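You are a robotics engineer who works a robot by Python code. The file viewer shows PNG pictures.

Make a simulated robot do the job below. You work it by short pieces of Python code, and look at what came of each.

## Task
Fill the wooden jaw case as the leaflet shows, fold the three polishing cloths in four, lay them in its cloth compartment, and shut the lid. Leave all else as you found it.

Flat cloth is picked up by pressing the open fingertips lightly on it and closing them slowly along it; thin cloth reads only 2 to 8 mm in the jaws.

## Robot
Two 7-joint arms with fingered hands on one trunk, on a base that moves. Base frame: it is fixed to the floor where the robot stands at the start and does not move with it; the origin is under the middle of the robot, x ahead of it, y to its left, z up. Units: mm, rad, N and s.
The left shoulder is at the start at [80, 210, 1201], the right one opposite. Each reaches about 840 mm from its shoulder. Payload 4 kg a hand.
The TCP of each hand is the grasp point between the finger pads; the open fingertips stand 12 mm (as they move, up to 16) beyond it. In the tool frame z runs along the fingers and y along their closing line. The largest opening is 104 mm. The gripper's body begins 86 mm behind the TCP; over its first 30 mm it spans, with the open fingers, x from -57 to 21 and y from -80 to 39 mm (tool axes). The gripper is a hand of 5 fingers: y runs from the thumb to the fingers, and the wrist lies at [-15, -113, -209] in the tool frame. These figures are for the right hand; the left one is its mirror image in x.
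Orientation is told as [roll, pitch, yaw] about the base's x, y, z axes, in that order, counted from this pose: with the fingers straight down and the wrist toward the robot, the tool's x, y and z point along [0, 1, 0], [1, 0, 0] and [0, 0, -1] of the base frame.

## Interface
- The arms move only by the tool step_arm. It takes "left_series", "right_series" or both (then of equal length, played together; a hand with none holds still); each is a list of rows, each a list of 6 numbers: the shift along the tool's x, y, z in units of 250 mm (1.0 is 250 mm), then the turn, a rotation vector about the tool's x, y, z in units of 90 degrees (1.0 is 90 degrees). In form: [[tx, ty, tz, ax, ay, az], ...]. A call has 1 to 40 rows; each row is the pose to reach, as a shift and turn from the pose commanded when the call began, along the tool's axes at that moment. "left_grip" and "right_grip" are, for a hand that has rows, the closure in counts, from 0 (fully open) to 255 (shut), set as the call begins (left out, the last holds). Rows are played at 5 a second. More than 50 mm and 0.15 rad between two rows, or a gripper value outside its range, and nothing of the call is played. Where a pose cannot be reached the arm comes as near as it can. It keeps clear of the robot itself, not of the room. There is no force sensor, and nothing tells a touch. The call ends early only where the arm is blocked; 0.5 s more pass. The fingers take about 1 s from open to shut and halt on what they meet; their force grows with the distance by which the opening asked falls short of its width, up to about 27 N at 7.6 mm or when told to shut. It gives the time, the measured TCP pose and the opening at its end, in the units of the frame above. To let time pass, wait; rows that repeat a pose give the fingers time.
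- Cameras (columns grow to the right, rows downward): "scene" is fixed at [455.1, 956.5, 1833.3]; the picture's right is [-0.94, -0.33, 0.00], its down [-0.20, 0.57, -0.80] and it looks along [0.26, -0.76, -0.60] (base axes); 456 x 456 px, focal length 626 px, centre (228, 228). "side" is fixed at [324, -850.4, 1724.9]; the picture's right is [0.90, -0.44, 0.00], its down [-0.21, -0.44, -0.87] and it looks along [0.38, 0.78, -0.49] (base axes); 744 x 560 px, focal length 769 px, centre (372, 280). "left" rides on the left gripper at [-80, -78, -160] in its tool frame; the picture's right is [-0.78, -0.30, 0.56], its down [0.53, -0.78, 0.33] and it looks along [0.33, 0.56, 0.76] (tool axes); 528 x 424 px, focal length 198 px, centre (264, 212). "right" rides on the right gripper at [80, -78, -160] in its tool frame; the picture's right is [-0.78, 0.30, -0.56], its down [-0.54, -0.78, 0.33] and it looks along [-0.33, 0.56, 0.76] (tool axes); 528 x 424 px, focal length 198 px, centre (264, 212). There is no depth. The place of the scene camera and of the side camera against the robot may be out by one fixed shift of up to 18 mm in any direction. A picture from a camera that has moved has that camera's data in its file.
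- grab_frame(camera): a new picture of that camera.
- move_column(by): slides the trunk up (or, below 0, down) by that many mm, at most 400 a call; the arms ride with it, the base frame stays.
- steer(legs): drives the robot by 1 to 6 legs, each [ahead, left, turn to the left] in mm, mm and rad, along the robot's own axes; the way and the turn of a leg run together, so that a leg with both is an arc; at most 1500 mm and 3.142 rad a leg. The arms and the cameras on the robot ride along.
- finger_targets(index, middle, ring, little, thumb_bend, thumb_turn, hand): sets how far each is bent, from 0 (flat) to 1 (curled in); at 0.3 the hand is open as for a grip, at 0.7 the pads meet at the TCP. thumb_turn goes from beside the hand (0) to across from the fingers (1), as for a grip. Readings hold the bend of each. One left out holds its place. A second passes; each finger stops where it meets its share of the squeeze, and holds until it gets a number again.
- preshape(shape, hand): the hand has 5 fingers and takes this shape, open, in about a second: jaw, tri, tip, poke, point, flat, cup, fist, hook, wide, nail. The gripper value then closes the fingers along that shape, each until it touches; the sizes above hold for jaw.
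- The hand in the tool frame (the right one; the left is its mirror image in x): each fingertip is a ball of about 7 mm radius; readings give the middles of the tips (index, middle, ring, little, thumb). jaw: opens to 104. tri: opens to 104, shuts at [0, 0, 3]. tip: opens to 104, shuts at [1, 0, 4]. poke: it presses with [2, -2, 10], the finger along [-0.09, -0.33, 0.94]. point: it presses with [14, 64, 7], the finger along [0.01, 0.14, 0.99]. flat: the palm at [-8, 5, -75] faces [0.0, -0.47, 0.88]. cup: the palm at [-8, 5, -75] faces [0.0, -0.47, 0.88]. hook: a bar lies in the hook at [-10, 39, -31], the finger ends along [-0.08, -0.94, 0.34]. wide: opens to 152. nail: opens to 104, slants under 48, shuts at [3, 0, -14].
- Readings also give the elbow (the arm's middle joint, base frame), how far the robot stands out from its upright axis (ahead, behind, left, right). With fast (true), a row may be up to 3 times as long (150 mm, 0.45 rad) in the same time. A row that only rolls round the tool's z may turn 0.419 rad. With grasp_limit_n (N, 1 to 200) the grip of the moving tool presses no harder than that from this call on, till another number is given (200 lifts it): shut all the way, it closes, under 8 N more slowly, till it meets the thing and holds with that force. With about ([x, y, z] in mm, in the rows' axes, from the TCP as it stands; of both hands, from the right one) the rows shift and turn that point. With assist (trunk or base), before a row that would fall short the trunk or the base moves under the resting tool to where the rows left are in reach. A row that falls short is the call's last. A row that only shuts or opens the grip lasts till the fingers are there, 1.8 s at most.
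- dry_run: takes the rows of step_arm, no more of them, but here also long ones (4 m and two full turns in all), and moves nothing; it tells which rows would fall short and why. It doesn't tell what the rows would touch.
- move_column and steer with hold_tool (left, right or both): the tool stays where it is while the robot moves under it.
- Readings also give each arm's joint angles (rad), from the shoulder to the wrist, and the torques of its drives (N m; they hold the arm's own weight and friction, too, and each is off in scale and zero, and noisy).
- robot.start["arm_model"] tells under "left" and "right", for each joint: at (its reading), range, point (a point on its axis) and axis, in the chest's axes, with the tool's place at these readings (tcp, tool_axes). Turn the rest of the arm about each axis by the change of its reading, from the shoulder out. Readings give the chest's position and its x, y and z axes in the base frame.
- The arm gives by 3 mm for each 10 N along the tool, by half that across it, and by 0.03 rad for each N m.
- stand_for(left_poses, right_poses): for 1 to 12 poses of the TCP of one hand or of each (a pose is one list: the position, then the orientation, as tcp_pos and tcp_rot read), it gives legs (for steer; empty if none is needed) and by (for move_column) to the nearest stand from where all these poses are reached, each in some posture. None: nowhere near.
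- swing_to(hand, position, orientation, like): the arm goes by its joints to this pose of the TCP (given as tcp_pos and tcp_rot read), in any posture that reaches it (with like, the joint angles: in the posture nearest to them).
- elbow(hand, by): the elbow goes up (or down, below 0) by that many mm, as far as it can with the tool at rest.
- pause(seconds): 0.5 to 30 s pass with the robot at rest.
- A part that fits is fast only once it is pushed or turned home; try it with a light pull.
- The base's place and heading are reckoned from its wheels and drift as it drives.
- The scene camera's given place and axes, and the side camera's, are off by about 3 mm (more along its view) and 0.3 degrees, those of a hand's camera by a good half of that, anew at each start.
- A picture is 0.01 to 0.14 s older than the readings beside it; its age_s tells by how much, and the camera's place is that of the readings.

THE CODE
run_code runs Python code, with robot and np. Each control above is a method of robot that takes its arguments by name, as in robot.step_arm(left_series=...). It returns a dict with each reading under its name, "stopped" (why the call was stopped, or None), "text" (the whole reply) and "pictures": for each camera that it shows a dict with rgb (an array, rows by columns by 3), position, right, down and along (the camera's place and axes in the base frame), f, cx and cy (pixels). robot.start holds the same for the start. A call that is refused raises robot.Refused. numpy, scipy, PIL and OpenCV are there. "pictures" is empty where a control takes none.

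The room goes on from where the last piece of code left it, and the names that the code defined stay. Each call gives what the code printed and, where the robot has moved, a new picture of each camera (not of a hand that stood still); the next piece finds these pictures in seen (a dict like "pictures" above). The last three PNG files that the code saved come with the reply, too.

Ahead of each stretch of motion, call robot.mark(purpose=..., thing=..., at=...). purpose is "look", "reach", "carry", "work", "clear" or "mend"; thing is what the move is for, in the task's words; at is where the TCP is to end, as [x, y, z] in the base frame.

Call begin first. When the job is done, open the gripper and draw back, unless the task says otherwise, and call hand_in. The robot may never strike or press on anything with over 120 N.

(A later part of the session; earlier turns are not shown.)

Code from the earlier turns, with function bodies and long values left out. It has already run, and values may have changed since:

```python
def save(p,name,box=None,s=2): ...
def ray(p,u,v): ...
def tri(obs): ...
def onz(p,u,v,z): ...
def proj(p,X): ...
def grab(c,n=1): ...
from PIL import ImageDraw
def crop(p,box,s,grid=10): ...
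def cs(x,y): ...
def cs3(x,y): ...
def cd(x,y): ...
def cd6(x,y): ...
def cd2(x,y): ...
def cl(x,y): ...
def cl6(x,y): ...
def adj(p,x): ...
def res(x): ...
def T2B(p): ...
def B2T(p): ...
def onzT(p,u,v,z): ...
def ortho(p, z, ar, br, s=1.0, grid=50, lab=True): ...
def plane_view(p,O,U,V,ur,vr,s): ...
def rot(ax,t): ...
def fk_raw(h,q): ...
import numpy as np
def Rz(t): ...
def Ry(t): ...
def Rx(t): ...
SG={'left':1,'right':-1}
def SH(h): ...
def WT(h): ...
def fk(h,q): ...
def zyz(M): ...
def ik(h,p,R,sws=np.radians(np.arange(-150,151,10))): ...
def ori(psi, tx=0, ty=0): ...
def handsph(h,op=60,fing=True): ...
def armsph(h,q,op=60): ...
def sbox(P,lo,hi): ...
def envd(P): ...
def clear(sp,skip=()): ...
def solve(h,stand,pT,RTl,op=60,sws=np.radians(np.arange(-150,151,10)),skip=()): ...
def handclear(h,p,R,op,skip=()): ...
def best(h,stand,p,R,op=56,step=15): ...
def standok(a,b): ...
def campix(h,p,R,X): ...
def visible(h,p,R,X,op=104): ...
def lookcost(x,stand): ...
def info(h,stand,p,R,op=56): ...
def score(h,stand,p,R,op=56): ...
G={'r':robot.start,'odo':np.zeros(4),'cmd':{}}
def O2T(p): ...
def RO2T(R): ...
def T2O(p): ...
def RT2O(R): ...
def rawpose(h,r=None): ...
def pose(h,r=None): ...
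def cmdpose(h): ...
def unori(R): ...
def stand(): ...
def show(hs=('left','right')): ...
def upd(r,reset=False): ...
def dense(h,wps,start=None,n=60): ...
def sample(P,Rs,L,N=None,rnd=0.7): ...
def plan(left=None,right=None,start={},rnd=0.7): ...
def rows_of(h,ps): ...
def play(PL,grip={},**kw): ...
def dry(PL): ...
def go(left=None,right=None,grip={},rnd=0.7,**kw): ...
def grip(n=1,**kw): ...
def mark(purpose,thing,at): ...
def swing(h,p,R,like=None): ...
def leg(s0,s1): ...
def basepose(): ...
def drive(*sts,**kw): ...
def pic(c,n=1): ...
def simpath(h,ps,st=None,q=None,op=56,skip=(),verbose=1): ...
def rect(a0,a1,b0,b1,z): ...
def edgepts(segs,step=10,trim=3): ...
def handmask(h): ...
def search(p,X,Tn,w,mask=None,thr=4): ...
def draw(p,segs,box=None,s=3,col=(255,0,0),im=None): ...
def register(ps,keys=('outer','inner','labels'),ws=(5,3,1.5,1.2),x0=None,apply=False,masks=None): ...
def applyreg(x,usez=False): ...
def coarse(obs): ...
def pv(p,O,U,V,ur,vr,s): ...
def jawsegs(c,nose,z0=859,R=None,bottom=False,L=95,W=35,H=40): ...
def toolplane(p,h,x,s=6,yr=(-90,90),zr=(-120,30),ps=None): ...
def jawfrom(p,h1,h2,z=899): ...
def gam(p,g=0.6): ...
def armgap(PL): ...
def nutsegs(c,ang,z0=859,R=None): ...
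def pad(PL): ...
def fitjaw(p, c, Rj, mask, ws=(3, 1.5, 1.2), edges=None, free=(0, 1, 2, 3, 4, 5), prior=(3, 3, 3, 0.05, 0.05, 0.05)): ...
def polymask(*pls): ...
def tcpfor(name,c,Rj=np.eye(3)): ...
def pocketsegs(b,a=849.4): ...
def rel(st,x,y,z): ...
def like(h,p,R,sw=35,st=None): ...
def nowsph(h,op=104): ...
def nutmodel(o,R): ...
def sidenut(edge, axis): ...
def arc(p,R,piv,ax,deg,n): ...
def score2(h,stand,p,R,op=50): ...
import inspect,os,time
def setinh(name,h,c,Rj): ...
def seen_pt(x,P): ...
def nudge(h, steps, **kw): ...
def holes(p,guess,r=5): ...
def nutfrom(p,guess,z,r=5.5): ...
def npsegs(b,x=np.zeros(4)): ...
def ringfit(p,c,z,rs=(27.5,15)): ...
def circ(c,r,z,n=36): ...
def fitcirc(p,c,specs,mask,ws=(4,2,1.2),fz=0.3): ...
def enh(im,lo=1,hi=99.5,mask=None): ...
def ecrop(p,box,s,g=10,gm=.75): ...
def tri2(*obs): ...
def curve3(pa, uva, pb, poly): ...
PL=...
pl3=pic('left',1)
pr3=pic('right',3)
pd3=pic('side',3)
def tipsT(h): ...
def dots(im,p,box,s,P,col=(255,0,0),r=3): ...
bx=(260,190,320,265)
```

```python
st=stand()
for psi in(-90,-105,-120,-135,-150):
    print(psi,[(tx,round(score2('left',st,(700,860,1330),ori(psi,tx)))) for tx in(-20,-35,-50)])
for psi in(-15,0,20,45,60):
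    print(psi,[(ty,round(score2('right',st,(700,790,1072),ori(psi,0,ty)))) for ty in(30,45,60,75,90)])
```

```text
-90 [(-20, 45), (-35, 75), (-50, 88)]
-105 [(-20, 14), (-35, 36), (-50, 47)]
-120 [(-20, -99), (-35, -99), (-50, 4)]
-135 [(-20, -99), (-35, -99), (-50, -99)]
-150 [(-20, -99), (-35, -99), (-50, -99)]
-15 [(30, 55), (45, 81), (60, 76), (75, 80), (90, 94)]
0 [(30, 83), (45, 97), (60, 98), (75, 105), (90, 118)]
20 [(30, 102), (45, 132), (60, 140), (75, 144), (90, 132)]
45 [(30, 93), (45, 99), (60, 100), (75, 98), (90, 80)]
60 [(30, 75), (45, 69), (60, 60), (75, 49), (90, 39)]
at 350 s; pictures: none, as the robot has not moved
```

```python
mark('work','purple cloth',(710,865,1332))
PL=plan(left=[((710,865,1332),ori(-100,-40),.6)]);simpath('left',PL['left'],op=5)
play(PL);show(['left']);time.sleep(3)
pr3=pic('right',1);pd3=pic('side',1);time.sleep(1);pr4=pic('right',2);pd4=pic('side',2)
ecrop(pr4,(100,20,330,270),4,10).save('a.png');ecrop(pd4,(240,100,340,230),8,10).save('b.png')
print(np.abs(pr3['rgb'].astype(float)-pr4['rgb']).max())
```

```text
left rows 14 clear (181.0, 'wall2', 35, 0) margin (0.28, 6, 13) end sw 36 [ 0.42  1.6  -0.58  0.86  2.21 -1.73 -0.87]
left joints allow a turn about the tool's z of: [0.349, -1.222]
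t 355.1 stopped None stand [ 200.8  787.7   -0.2 1219.4]
left [ 710.9  863.4 1329.6] [-100.   -39.9   -0.3] open 0.0 tri q [0.415, 1.592, -0.557, 0.871, 2.19, -1.735, -0.86] elb [ 551. 1128. 1209.]
22.0
at 362 s; pictures: scene, left, side, a.png, b.png
```

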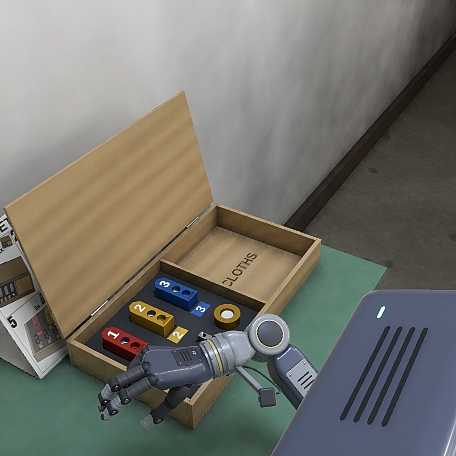

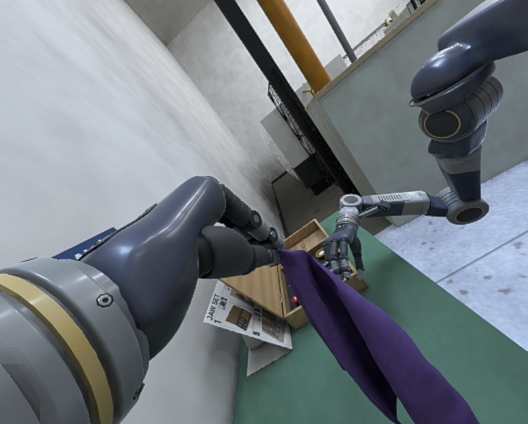

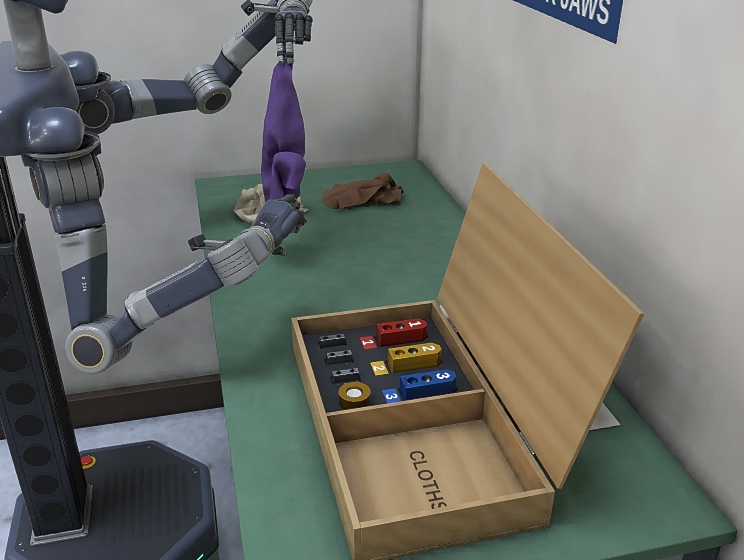

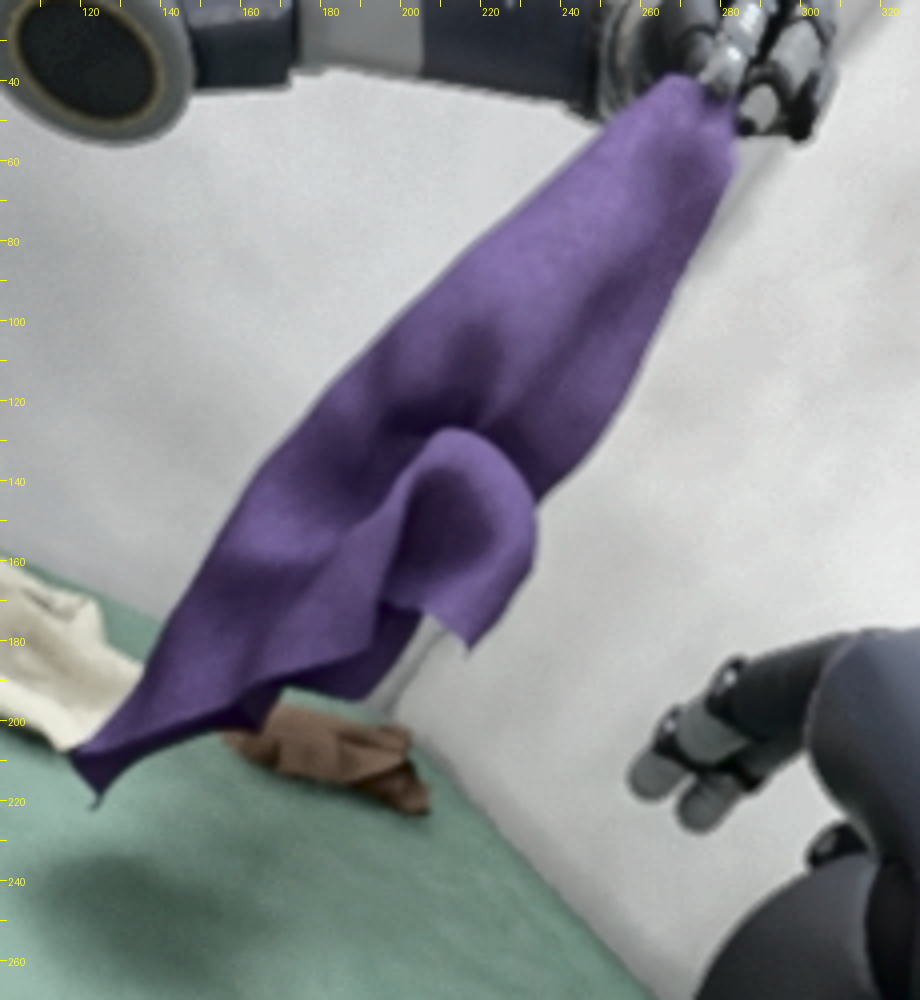

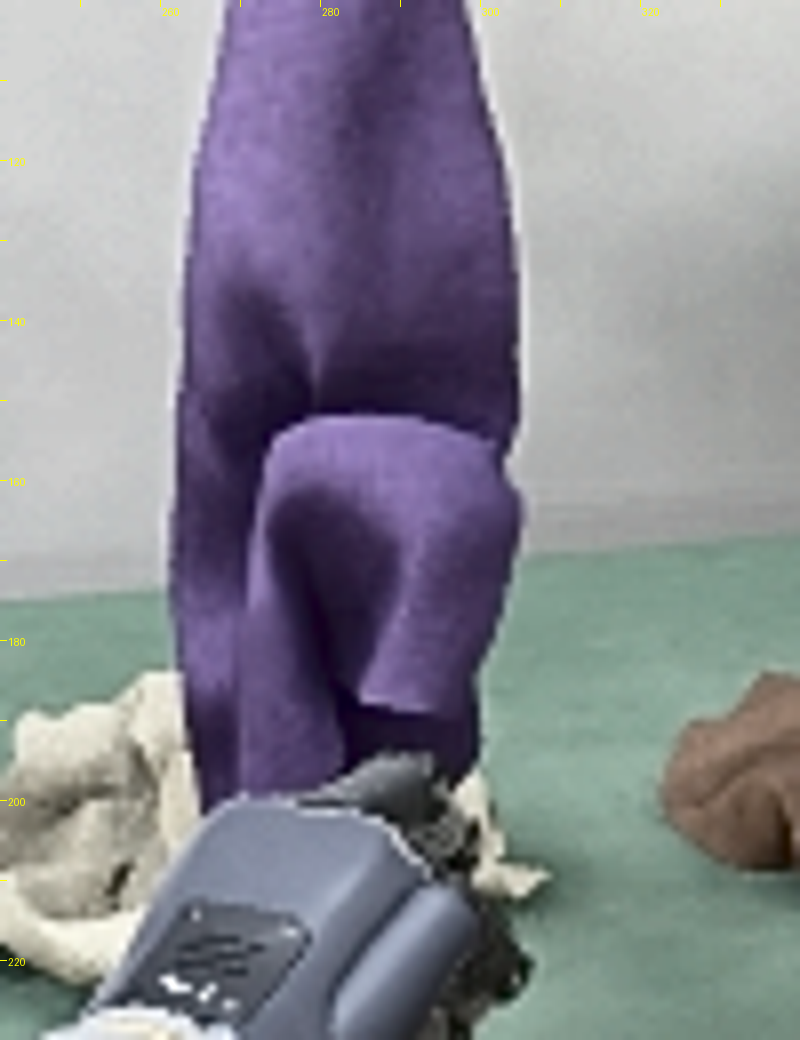

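```python
SO=np.array([-1.7,0])
Q=tri2((pd4,294+SO[0],189),(pr4,217,183));QB=tri2((pd4,285+SO[0],187.5),(pr4,205,172));QA=tri2((pd4,305+SO[0],164),(pr4,234,156))
QAs=curve3(pr4,[(225,172),(232,162)],pd4,np.array([(294,189),(299,184),(302,176),(305,166)])+SO)
ecrop(pr4,(185,120,245,195),13,10).save('a.png');ecrop(pd4,(265,145,315,200),18,10).save('b.png')
```

```text
[ 702.   787.4 1069.6] miss [2.4, 2.4]
[ 683.4  800.9 1071.5] miss [0.3, 0.3]
[ 730.   819.6 1118.1] miss [3.8, 3.8]
(225, 172) [ 729.   817.8 1088.5] 2.0
(232, 162) [ 734.2  824.  1110.5] 1.1
at 362 s; pictures: a.png, b.png
```

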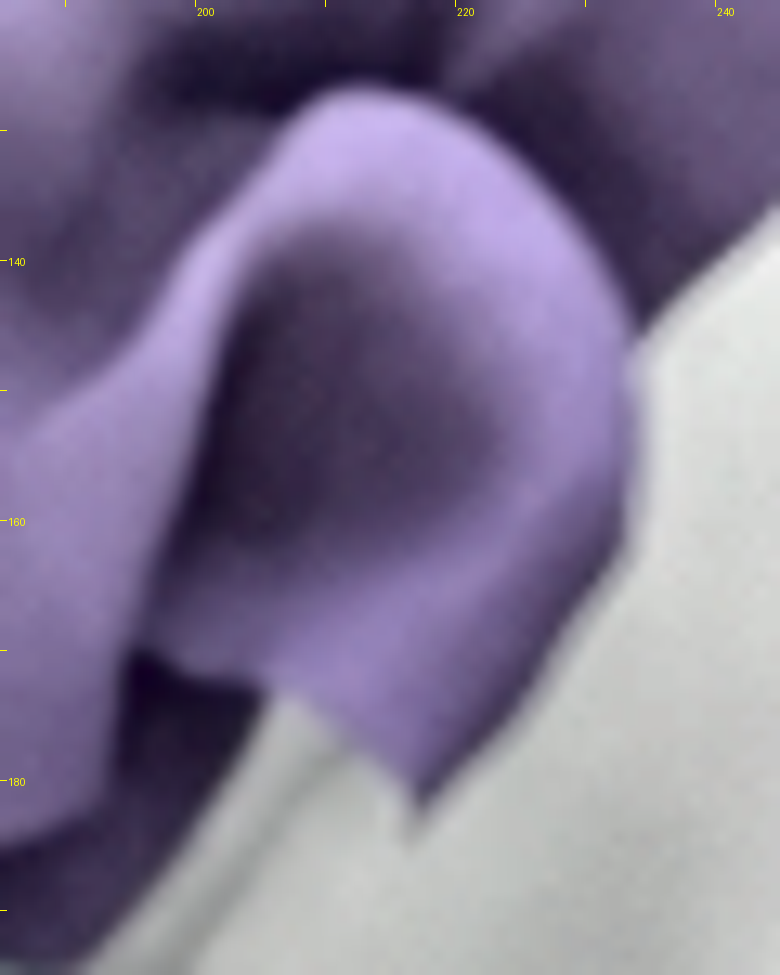

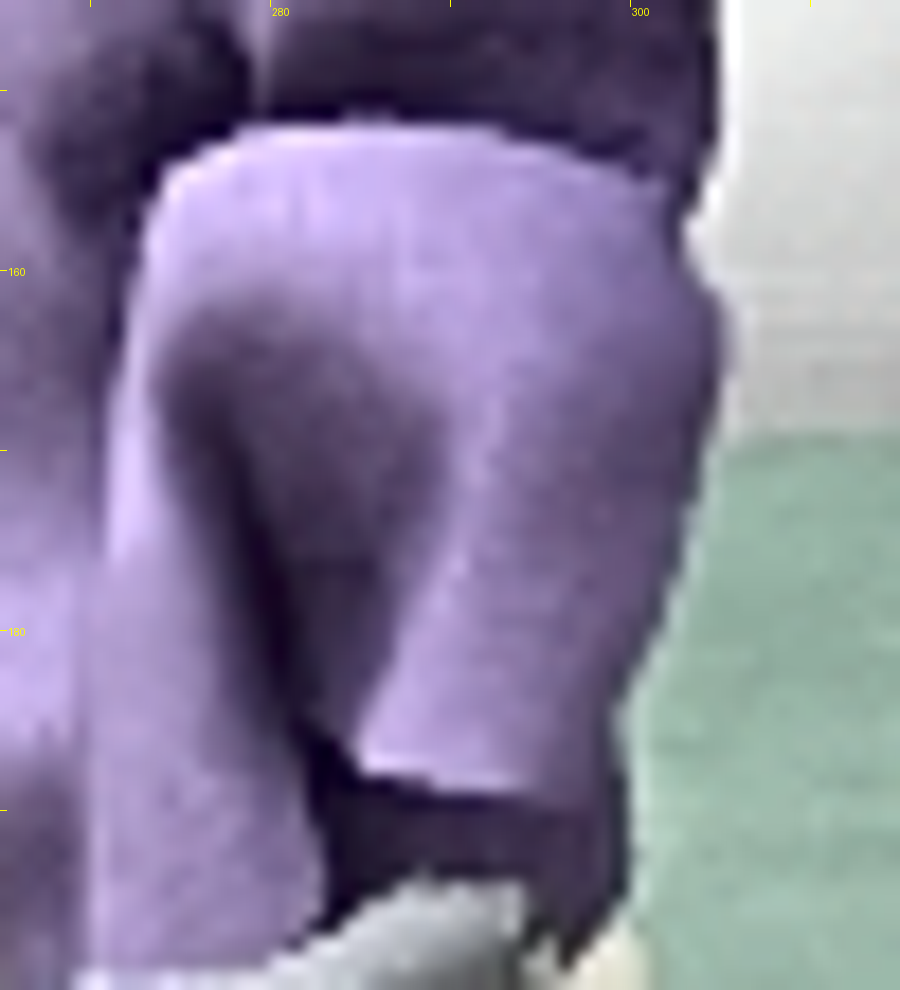

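```python
Q=tri2((pd4,298+SO[0],190.3),(pr4,216,185))
Rg=ori(48,0,70);pg=np.array([704,801,1079.]);ppre=pg-Rg[:,2]*65
PL=plan(right=[((735,690,1095),ori(50,-10,55)),(ppre,Rg,.7)]);simpath('right',PL['right'],op=68,verbose=1);print(armgap(PL));dry(PL)
mark('reach','purple cloth',pg)
play(PL);show(['right'])
pr5=pic('right',2);pd5=pic('side',1)
bx=(170,170,330,330);dots(ecrop(pr5,bx,6),pr5,bx,6,[Q,QB,QA]+QAs,r=6).save('a.png')
```

```text
[ 711.2  796.6 1063.5] miss [0.8, 0.8]
right rows 14 clear (113.4, 'table', 35, 4) margin (0.4, 6, 13) end sw 42 [ 0.32  1.2  -0.79  0.72  2.03 -1.6  -0.06]
[297, 290, 283, 275, 268, 263, 259, 255, 253, 249, 239, 228, 219, 216]
['every row is in reach']
right joints allow a turn about the tool's z of: [1.571, -0.524]
t 370.2 stopped None stand [ 200.7  788.7   -0.2 1219.4]
right [ 751.   757.5 1100. ] [47.6  0.7 70.2] open 68.7 tri q [0.335, 1.229, -0.88, 0.702, 2.114, -1.588, -0.082] elb [ 532.  468. 1104.]
at 372 s; pictures: scene, right, side, a.png
```

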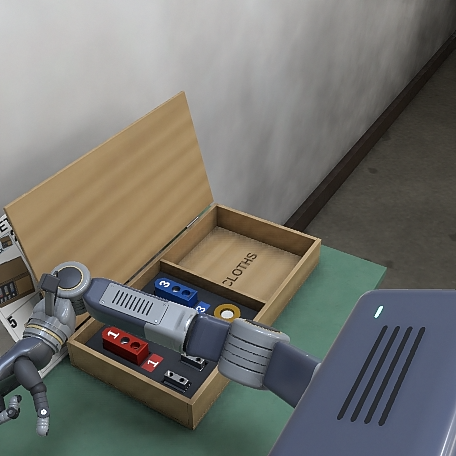

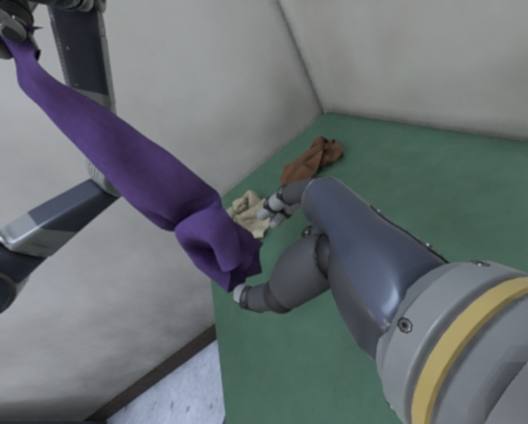

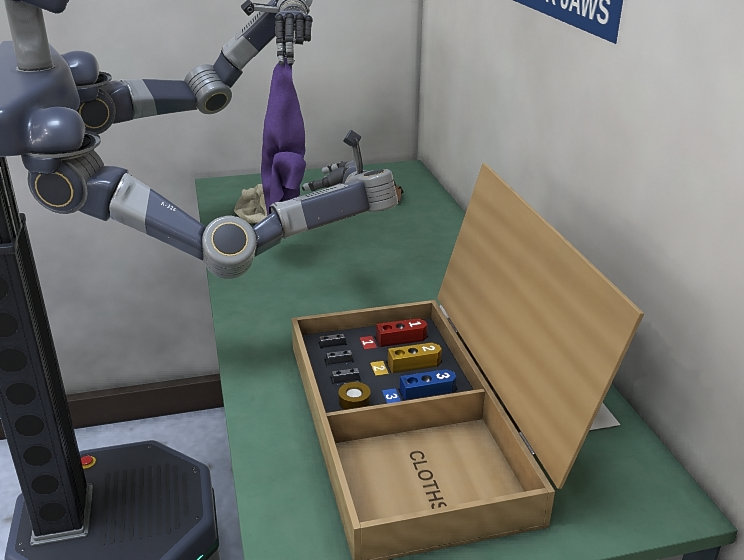

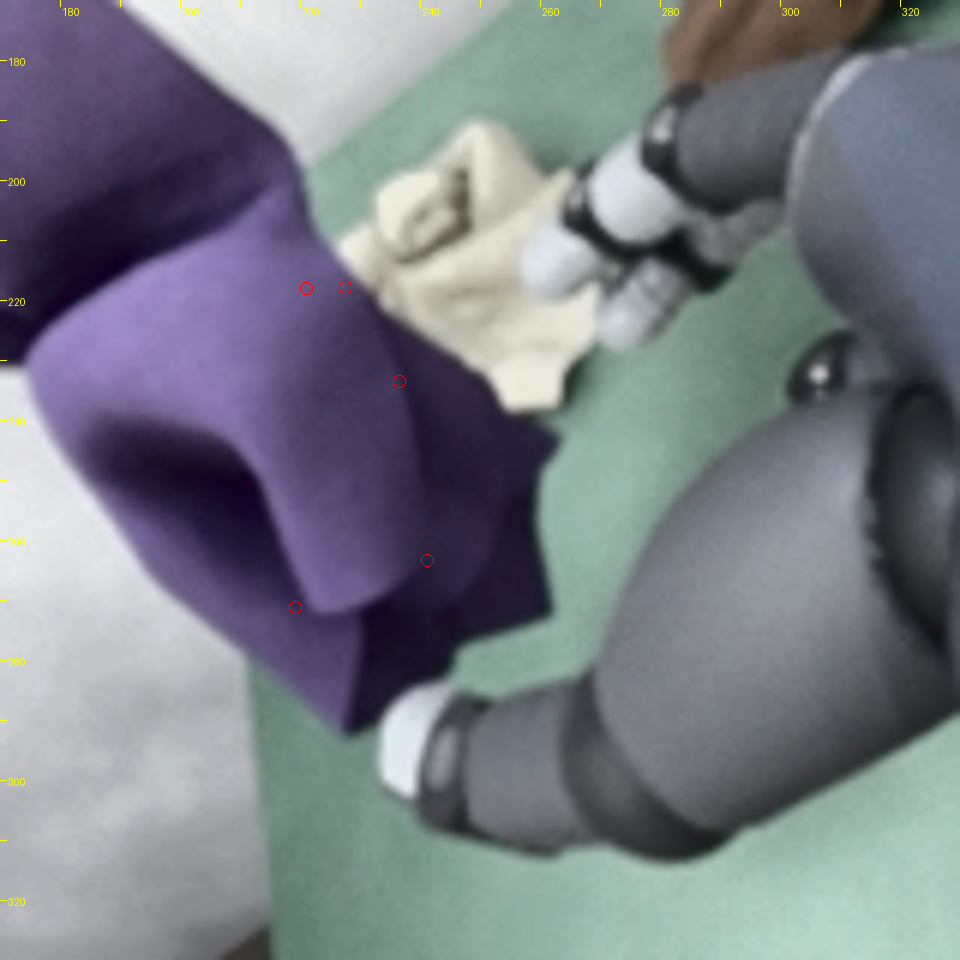

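```python
Q=tri2((pr5,240.5,262),(pr4,216,185))
G['cmd'].pop('right',None)
pg=np.array([704,805,1078.])
go(right=[(pg,Rg,.5)],grip={'right':100})
pr6=pic('right',1);ecrop(pr6,(170,170,330,330),6).save('a.png')
grip(right=255,n=4,grasp_limit_n=200);print(G['r']['right_fingertips'])
pr6=pic('right',1);ecrop(pr6,(170,170,330,330),6).save('b.png')
```

```text
[ 711.8  797.9 1063.5] miss [1.2, 1.2]
right joints allow a turn about the tool's z of: [1.92, -1.047]
t 377.4 stopped None stand [ 200.5  788.9   -0.2 1219.4]
right [ 703.3  806.1 1078.6] [48.2 -0.3 70.1] open 63.6 tri q [0.386, 1.061, -0.913, 1.03, 2.037, -1.422, 0.04] elb [ 509.  467. 1062.]
right joints allow a turn about the tool's z of: [1.92, -1.047]
t 381.3 stopped None stand [ 200.6  788.8   -0.2 1219.4]
right [ 703.4  806.2 1078.5] [48.5 -0.7 70.1] open 0.0 tri q [0.386, 1.061, -0.913, 1.028, 2.037, -1.422, 0.04] elb [ 509.  467. 1065.]
[[10.3, 1.1, 3.5], [-8.7, 3.5, 4.9], [-24.2, -7.2, -56.2], [-36.1, -7.8, -61.1], [-0.9, -9.4, 4.3]]
at 382 s; pictures: scene, right, side, a.png, b.png
```

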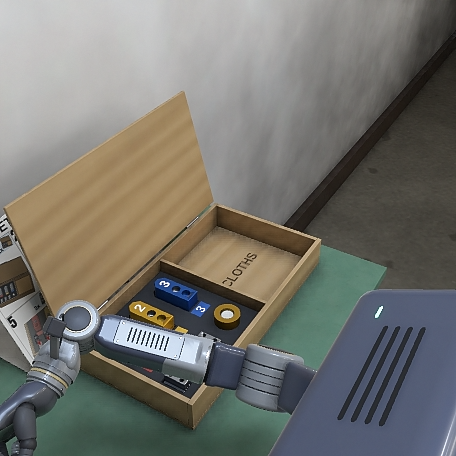

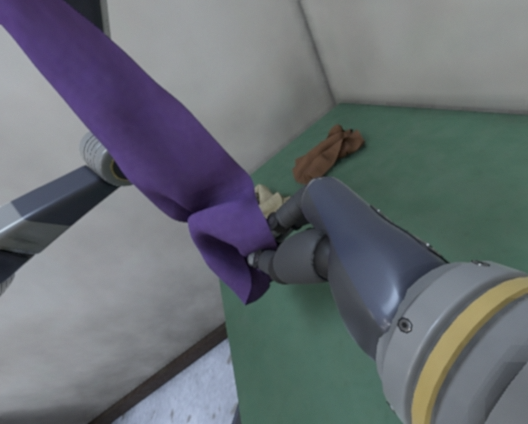

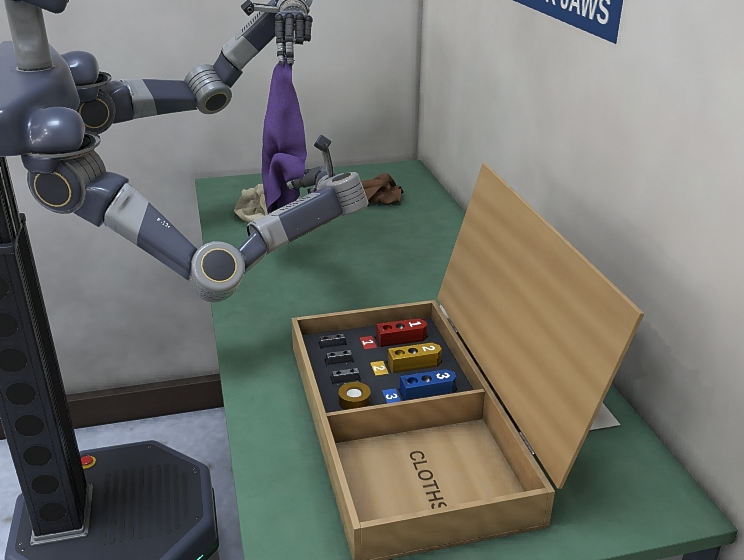

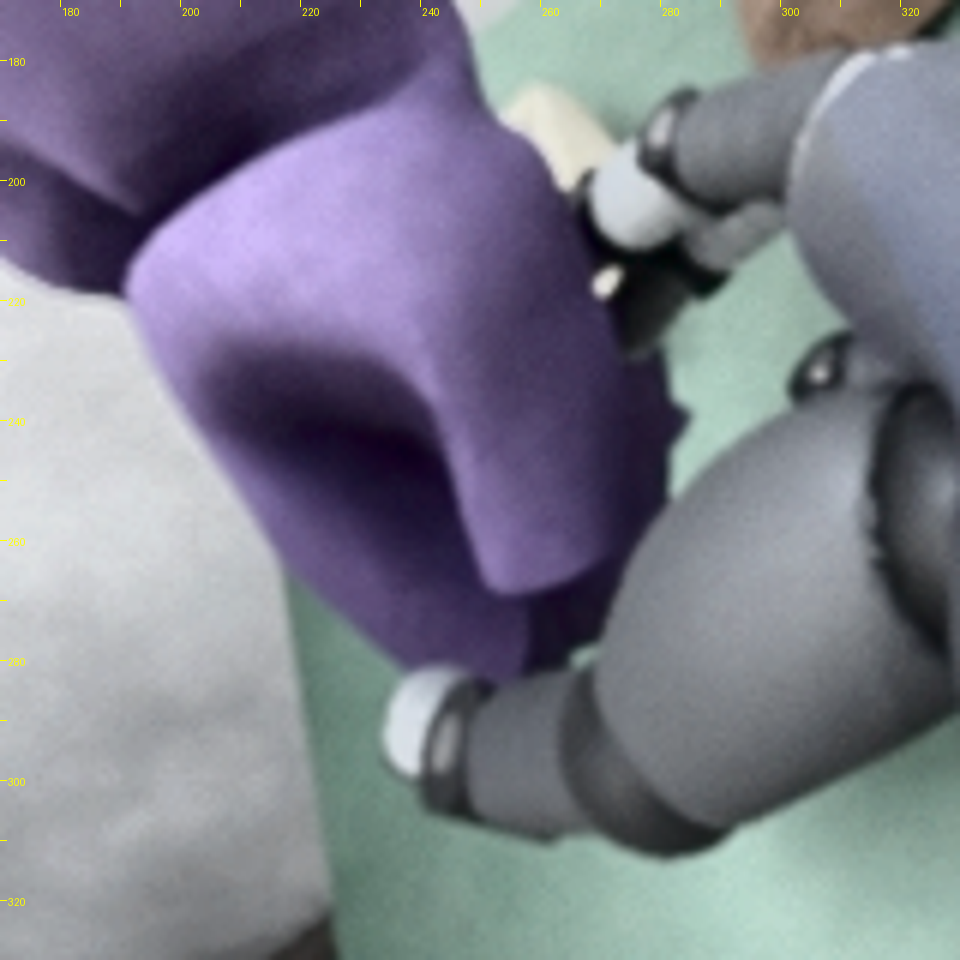

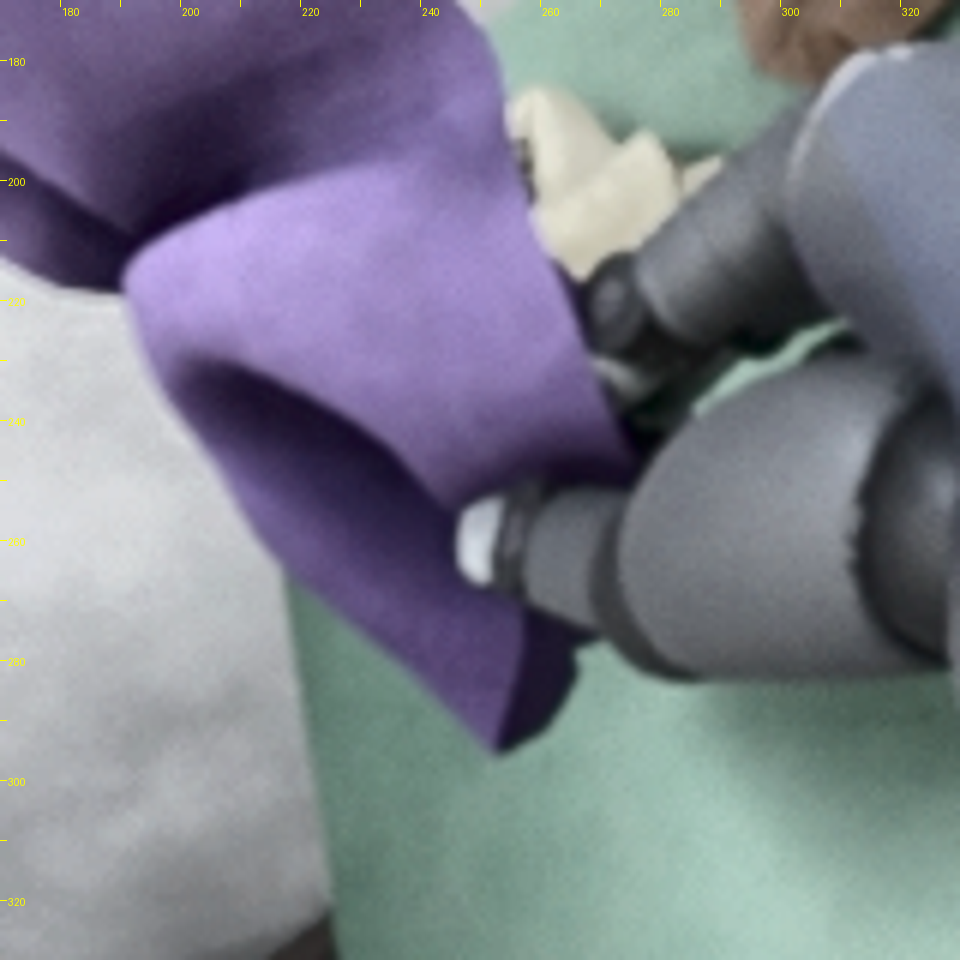

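```python
PL=plan(left=[((750,905,1300),ori(-70,-35),.8),((800,920,1240),ori(-35,-30),.8)],right=[((745,715,1150),ori(42,-10,35),.8),((800,660,1240),ori(35,-30,0),.8)])
simpath('left',PL['left'],op=5);simpath('right',PL['right'],op=5);print(armgap(PL));print([int(np.linalg.norm(a[0]-b[0])) for a,b in zip(PL['left'],PL['right'])])
mark('work','purple cloth',(800,920,1240))
play(PL);show();time.sleep(2)
pl3=pic('left',1);pr3=pic('right',1);pd3=pic('side',1)
ecrop(pd3,(240,60,440,300),4,20).save('a.png')
```

```text
left rows 15 clear (171.4, 'wall2', 35, 13) margin (0.3, 6, 0) end sw 54 [ 0.76  1.44 -0.86  1.59  1.3  -1.11  0.09]
right rows 15 clear (126.9, 'case', 33, 0) margin (0.59, 6, 0) end sw 45 [ 0.67  1.36 -0.74  1.58  1.2  -1.22  0.06]
[195, 193, 195, 187, 184, 184, 182, 177, 173, 172, 175, 182, 190, 199, 203]
[257, 249, 242, 237, 235, 237, 239, 238, 235, 235, 238, 242, 249, 256, 260]
left joints allow a turn about the tool's z of: [1.92, -2.269] | right joints allow a turn about the tool's z of: [2.269, -1.92]
t 386.2 stopped None stand [ 201.2  788.7   -0.2 1220.4]
left [ 800.2  918.2 1235.7] [-35. -30.  -0.] open 0.0 tri q [0.792, 1.466, -0.911, 1.595, 1.33, -1.063, 0.11] elb [ 479. 1218. 1177.]
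right [ 799.2  659.3 1240.5] [ 34.9 -30.2  -0.1] open 0.0 tri q [0.789, 1.492, -0.929, 1.59, 1.342, -1.045, 0.122] elb [ 474.  355. 1185.]
at 389 s; pictures: scene, right, left, side, a.png
```

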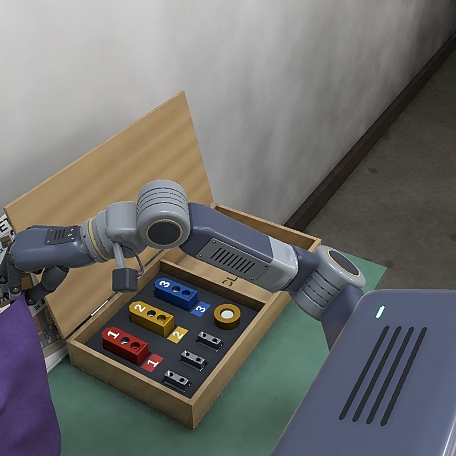

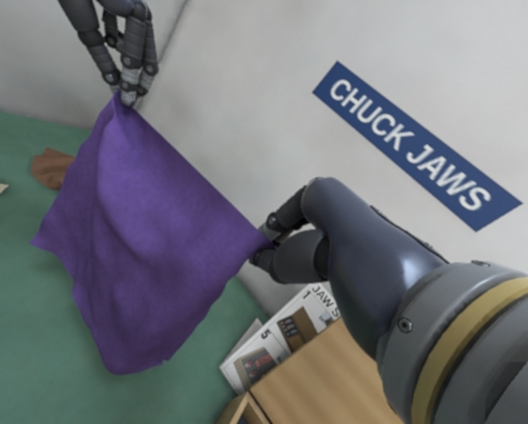

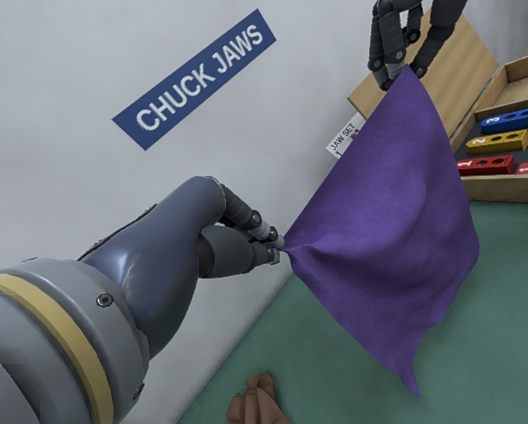

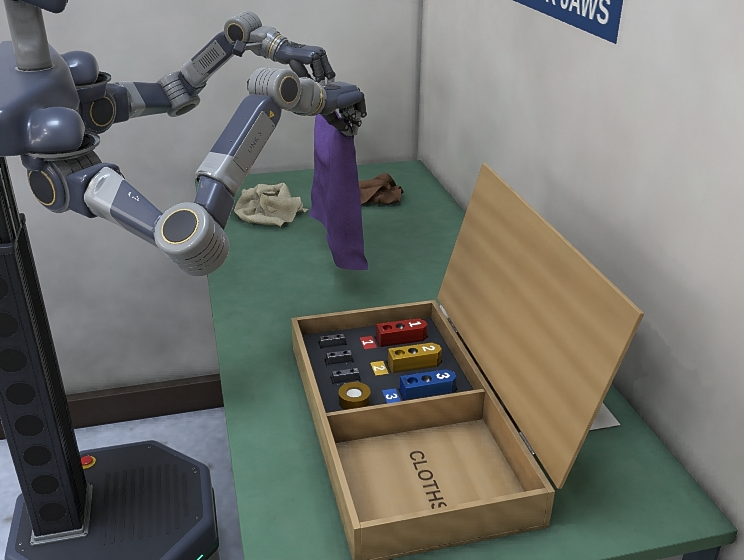

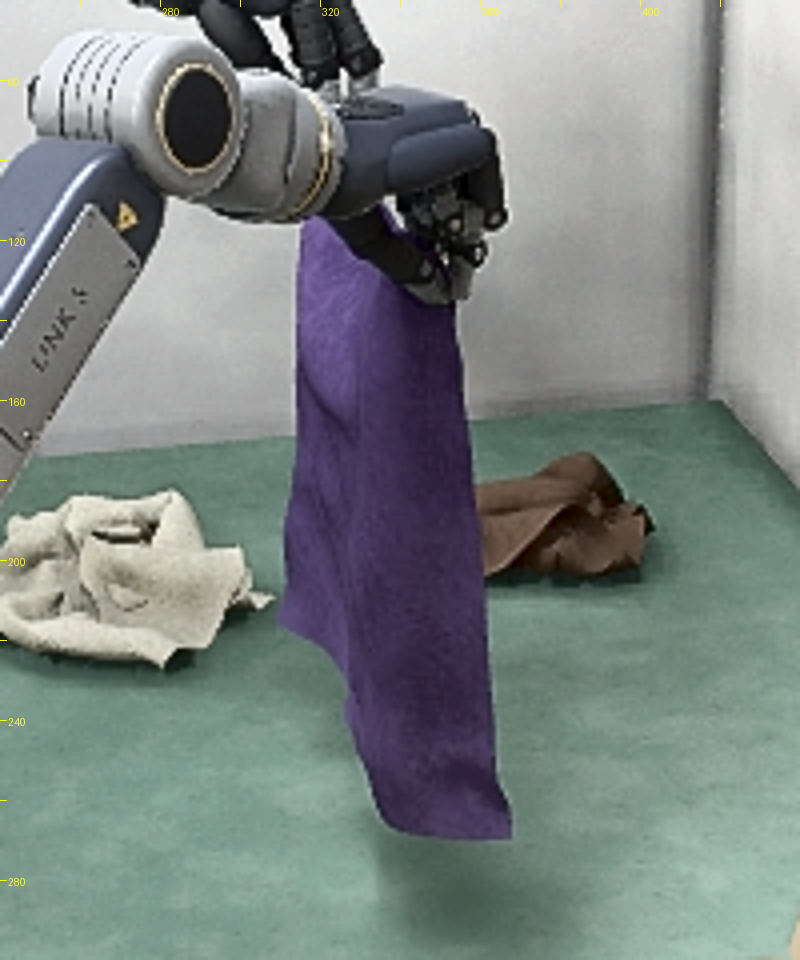

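```python
pl3=pic('left',2);pr3=pic('right',2);pd3=pic('side',2)
ecrop(pl3,(260,40,500,410),2.8,20).save('a.png');ecrop(pr3,(10,70,300,390),3.2,20).save('b.png')
tri2((pl3,419,394),(pr3,30,242),(pd3,310+SO[0],216));tri2((pr3,168,360),(pd3,368+SO[0],269));tri2((pr3,115,373),(pd3,337+SO[0],266))
tri2((pl3,408,65),(pr3,272,245))
print(tipsT('left')[[0,1,4]].round(),tipsT('right')[[0,1,4]].round())
```

```text
[755.4 922.7 943.4] miss [1.0, 1.7, 1.4]
[834.  638.2 938.6] miss [4.6, 4.6]
[772.7 675.2 932.8] miss [2.6, 2.6]
[ 788.   653.4 1258.8] miss [0.0, 0.0]
[[ 798.  907. 1234.]
 [ 809.  922. 1233.]
 [ 799.  920. 1230.]] [[ 795.  667. 1238.]
 [ 806.  653. 1239.]
 [ 797.  656. 1234.]]
at 389 s; pictures: a.png, b.png
```

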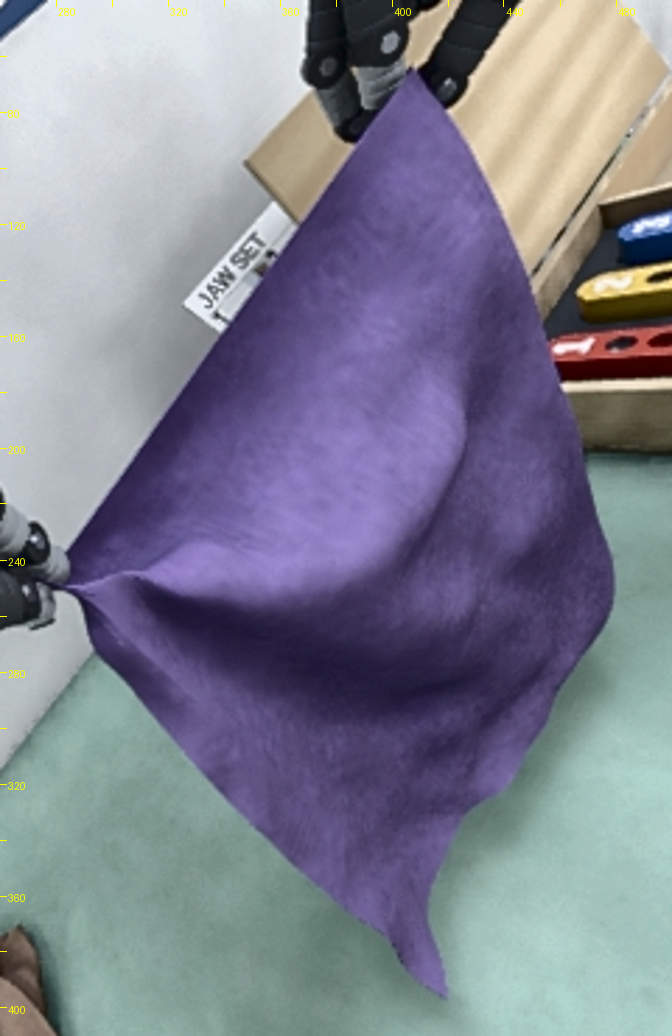

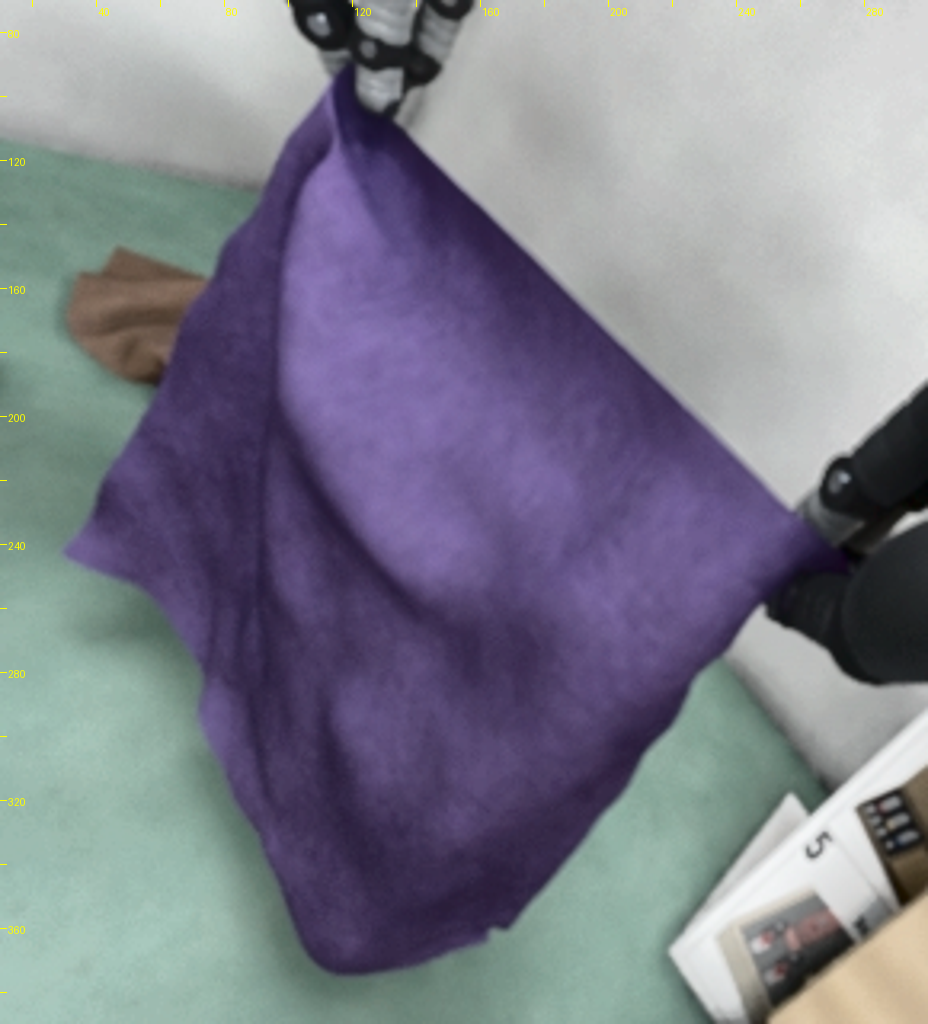

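```python
def both(wps,bl,br):
    # wps: (a,z,psi,tx,speed)
    return dict(left=[((a,bl,z),ori(-ps,tx),v) for a,z,ps,tx,v in wps],right=[((a,br,z),ori(ps,tx),v) for a,z,ps,tx,v in wps])
W=[(610,1195,45,-15,.7),(625,1152,45,-15,.45),(710,1122,42,-20,.45),(820,1030,38,-25,.5),(925,935,35,-30,.5),(955,905,35,-30,.4)]
PL=plan(**both(W,919,661))
for h in SG:simpath(h,PL[h],op=5)
print(min(armgap(PL)));dry(PL)
```

```text
left rows 31 clear (31.5, 'table', 6, 30) margin (0.47, 4, 8) end sw 45 [ 0.39  0.99 -0.92  0.68  1.67 -0.54 -1.06]
right rows 31 clear (31.5, 'table', 6, 30) margin (0.47, 4, 8) end sw 48 [ 0.38  1.01 -0.97  0.68  1.72 -0.52 -1.06]
181
['every row is in reach']
at 389 s; pictures: scene, side
```

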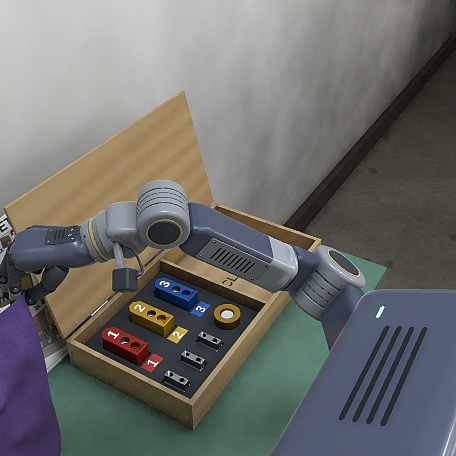

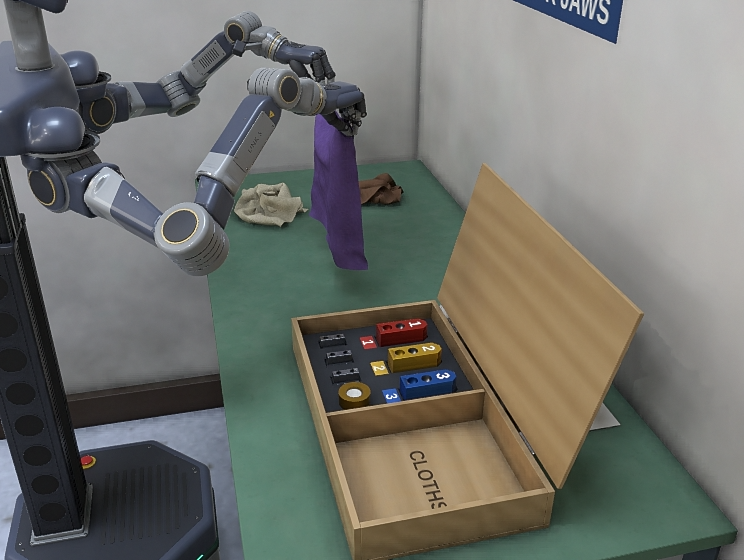

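```python
mark('work','purple cloth',(820,919,1030))
play(plan(**both(W[:4],919,661)));show()
pl3=pic('left',1);pr3=pic('right',1)
ortho(pl3,861,(500,1000),(560,1060),1.8).save('a.png');ortho(pr3,861,(500,1000),(560,1060),1.8).save('b.png')
```

```text
left joints allow a turn about the tool's z of: [2.618, -3.142] | right joints allow a turn about the tool's z of: [3.142, -2.618]
t 394.2 stopped None stand [ 200.9  788.8   -0.2 1220.3]
left [ 818.4  918.  1026.3] [-37.9 -24.7  -0.2] open 0.0 tri q [0.833, 1.054, -1.176, 1.541, 1.189, -0.829, -0.19] elb [ 436. 1197. 1066.]
right [ 819.7  660.8 1030.2] [ 38.  -24.8   0. ] open 0.0 tri q [0.82, 1.084, -1.201, 1.536, 1.199, -0.806, -0.169] elb [ 442.  372. 1073.]
at 395 s; pictures: scene, right, left, side, a.png, b.png
```

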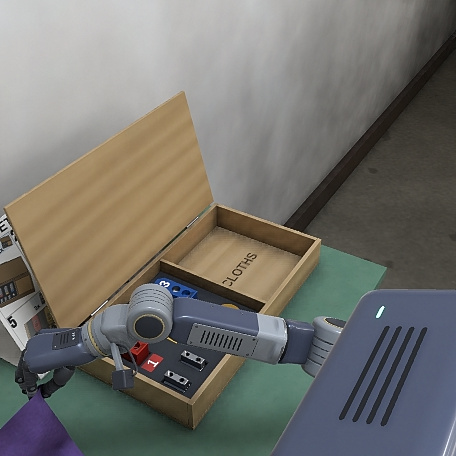

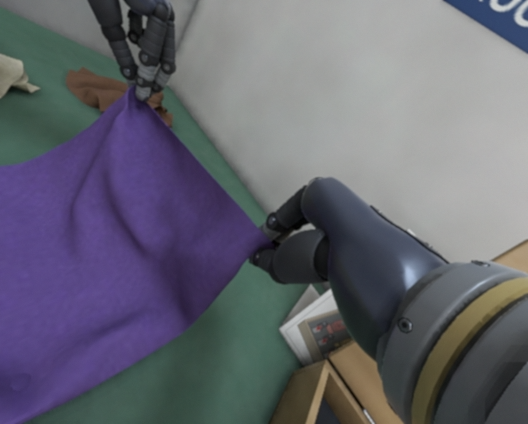

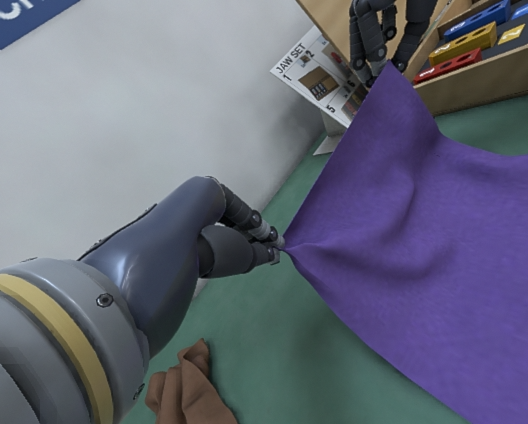

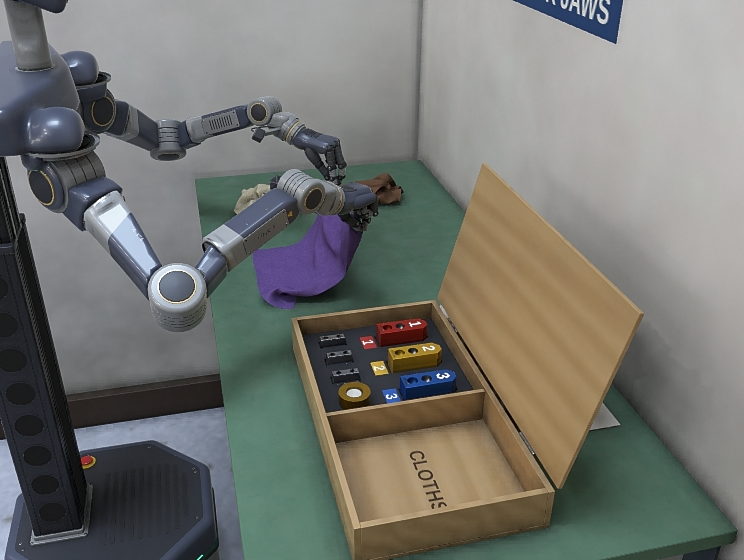

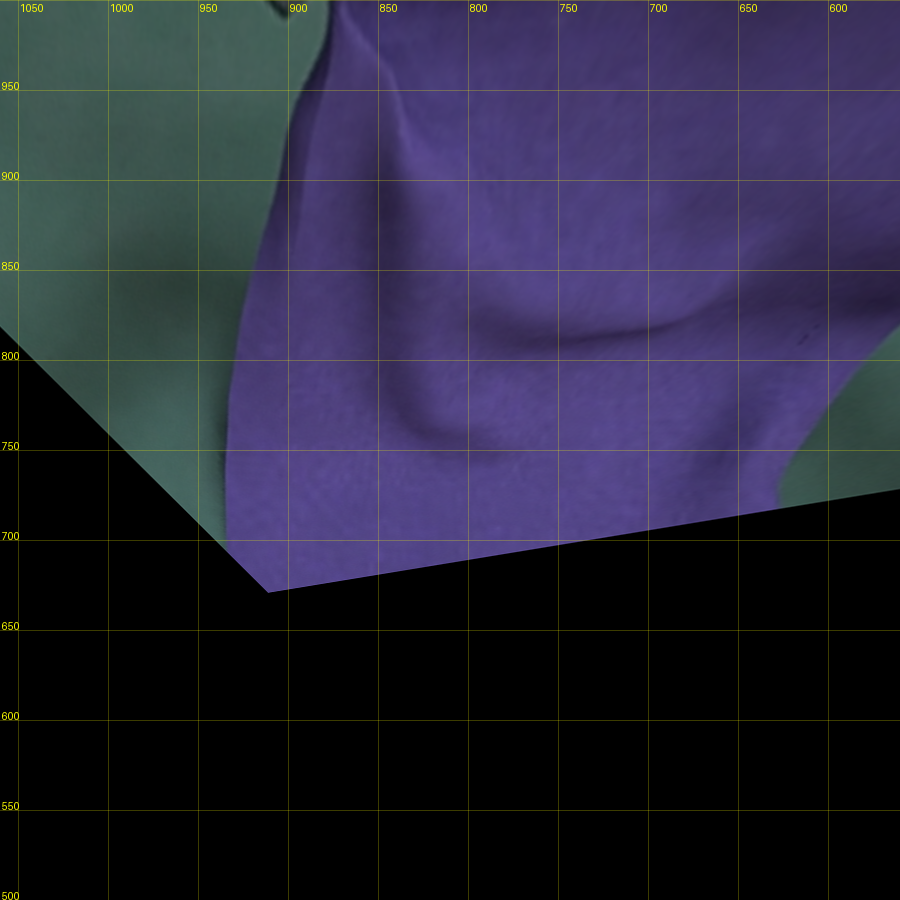

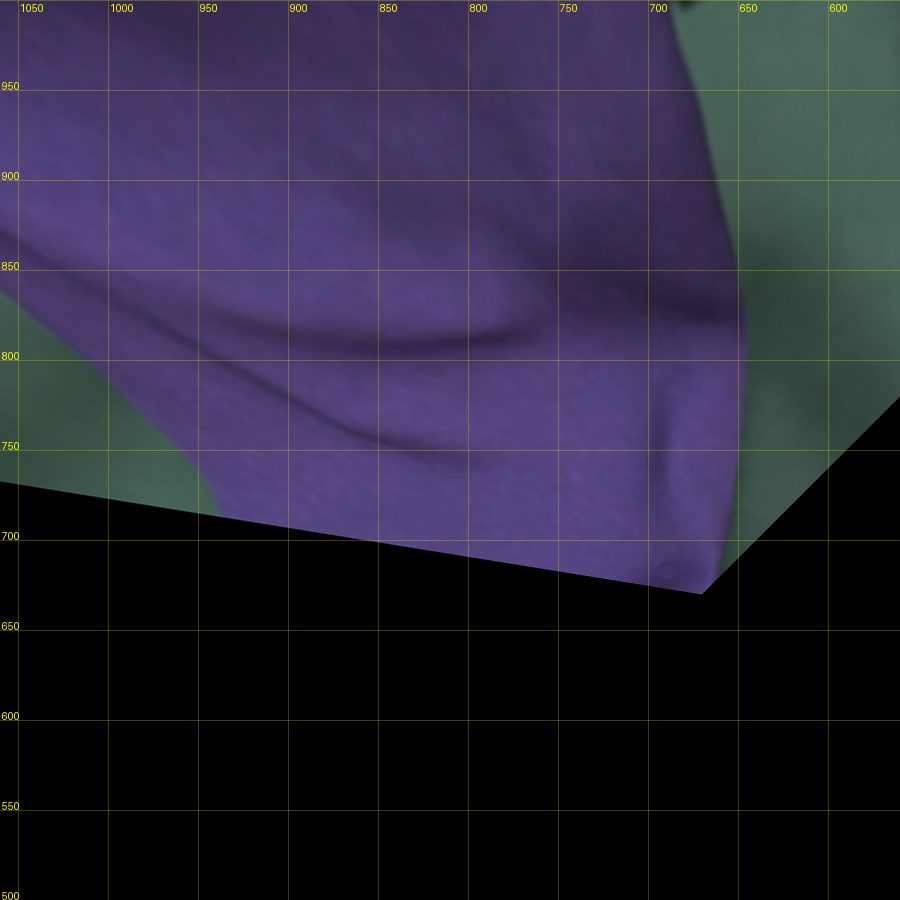

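```python
pd3=pic('side',4)
ecrop(pd3,(235,205,375,320),8,10).save('a.png');ortho(gam(pd3,.7),861,(540,900),(560,1060),2).save('b.png')
ps3=pic('scene',3);ecrop(ps3,(0,360,140,456),6,10).save('c.png')
```

```text
at 403 s; pictures: a.png, b.png, c.png
```

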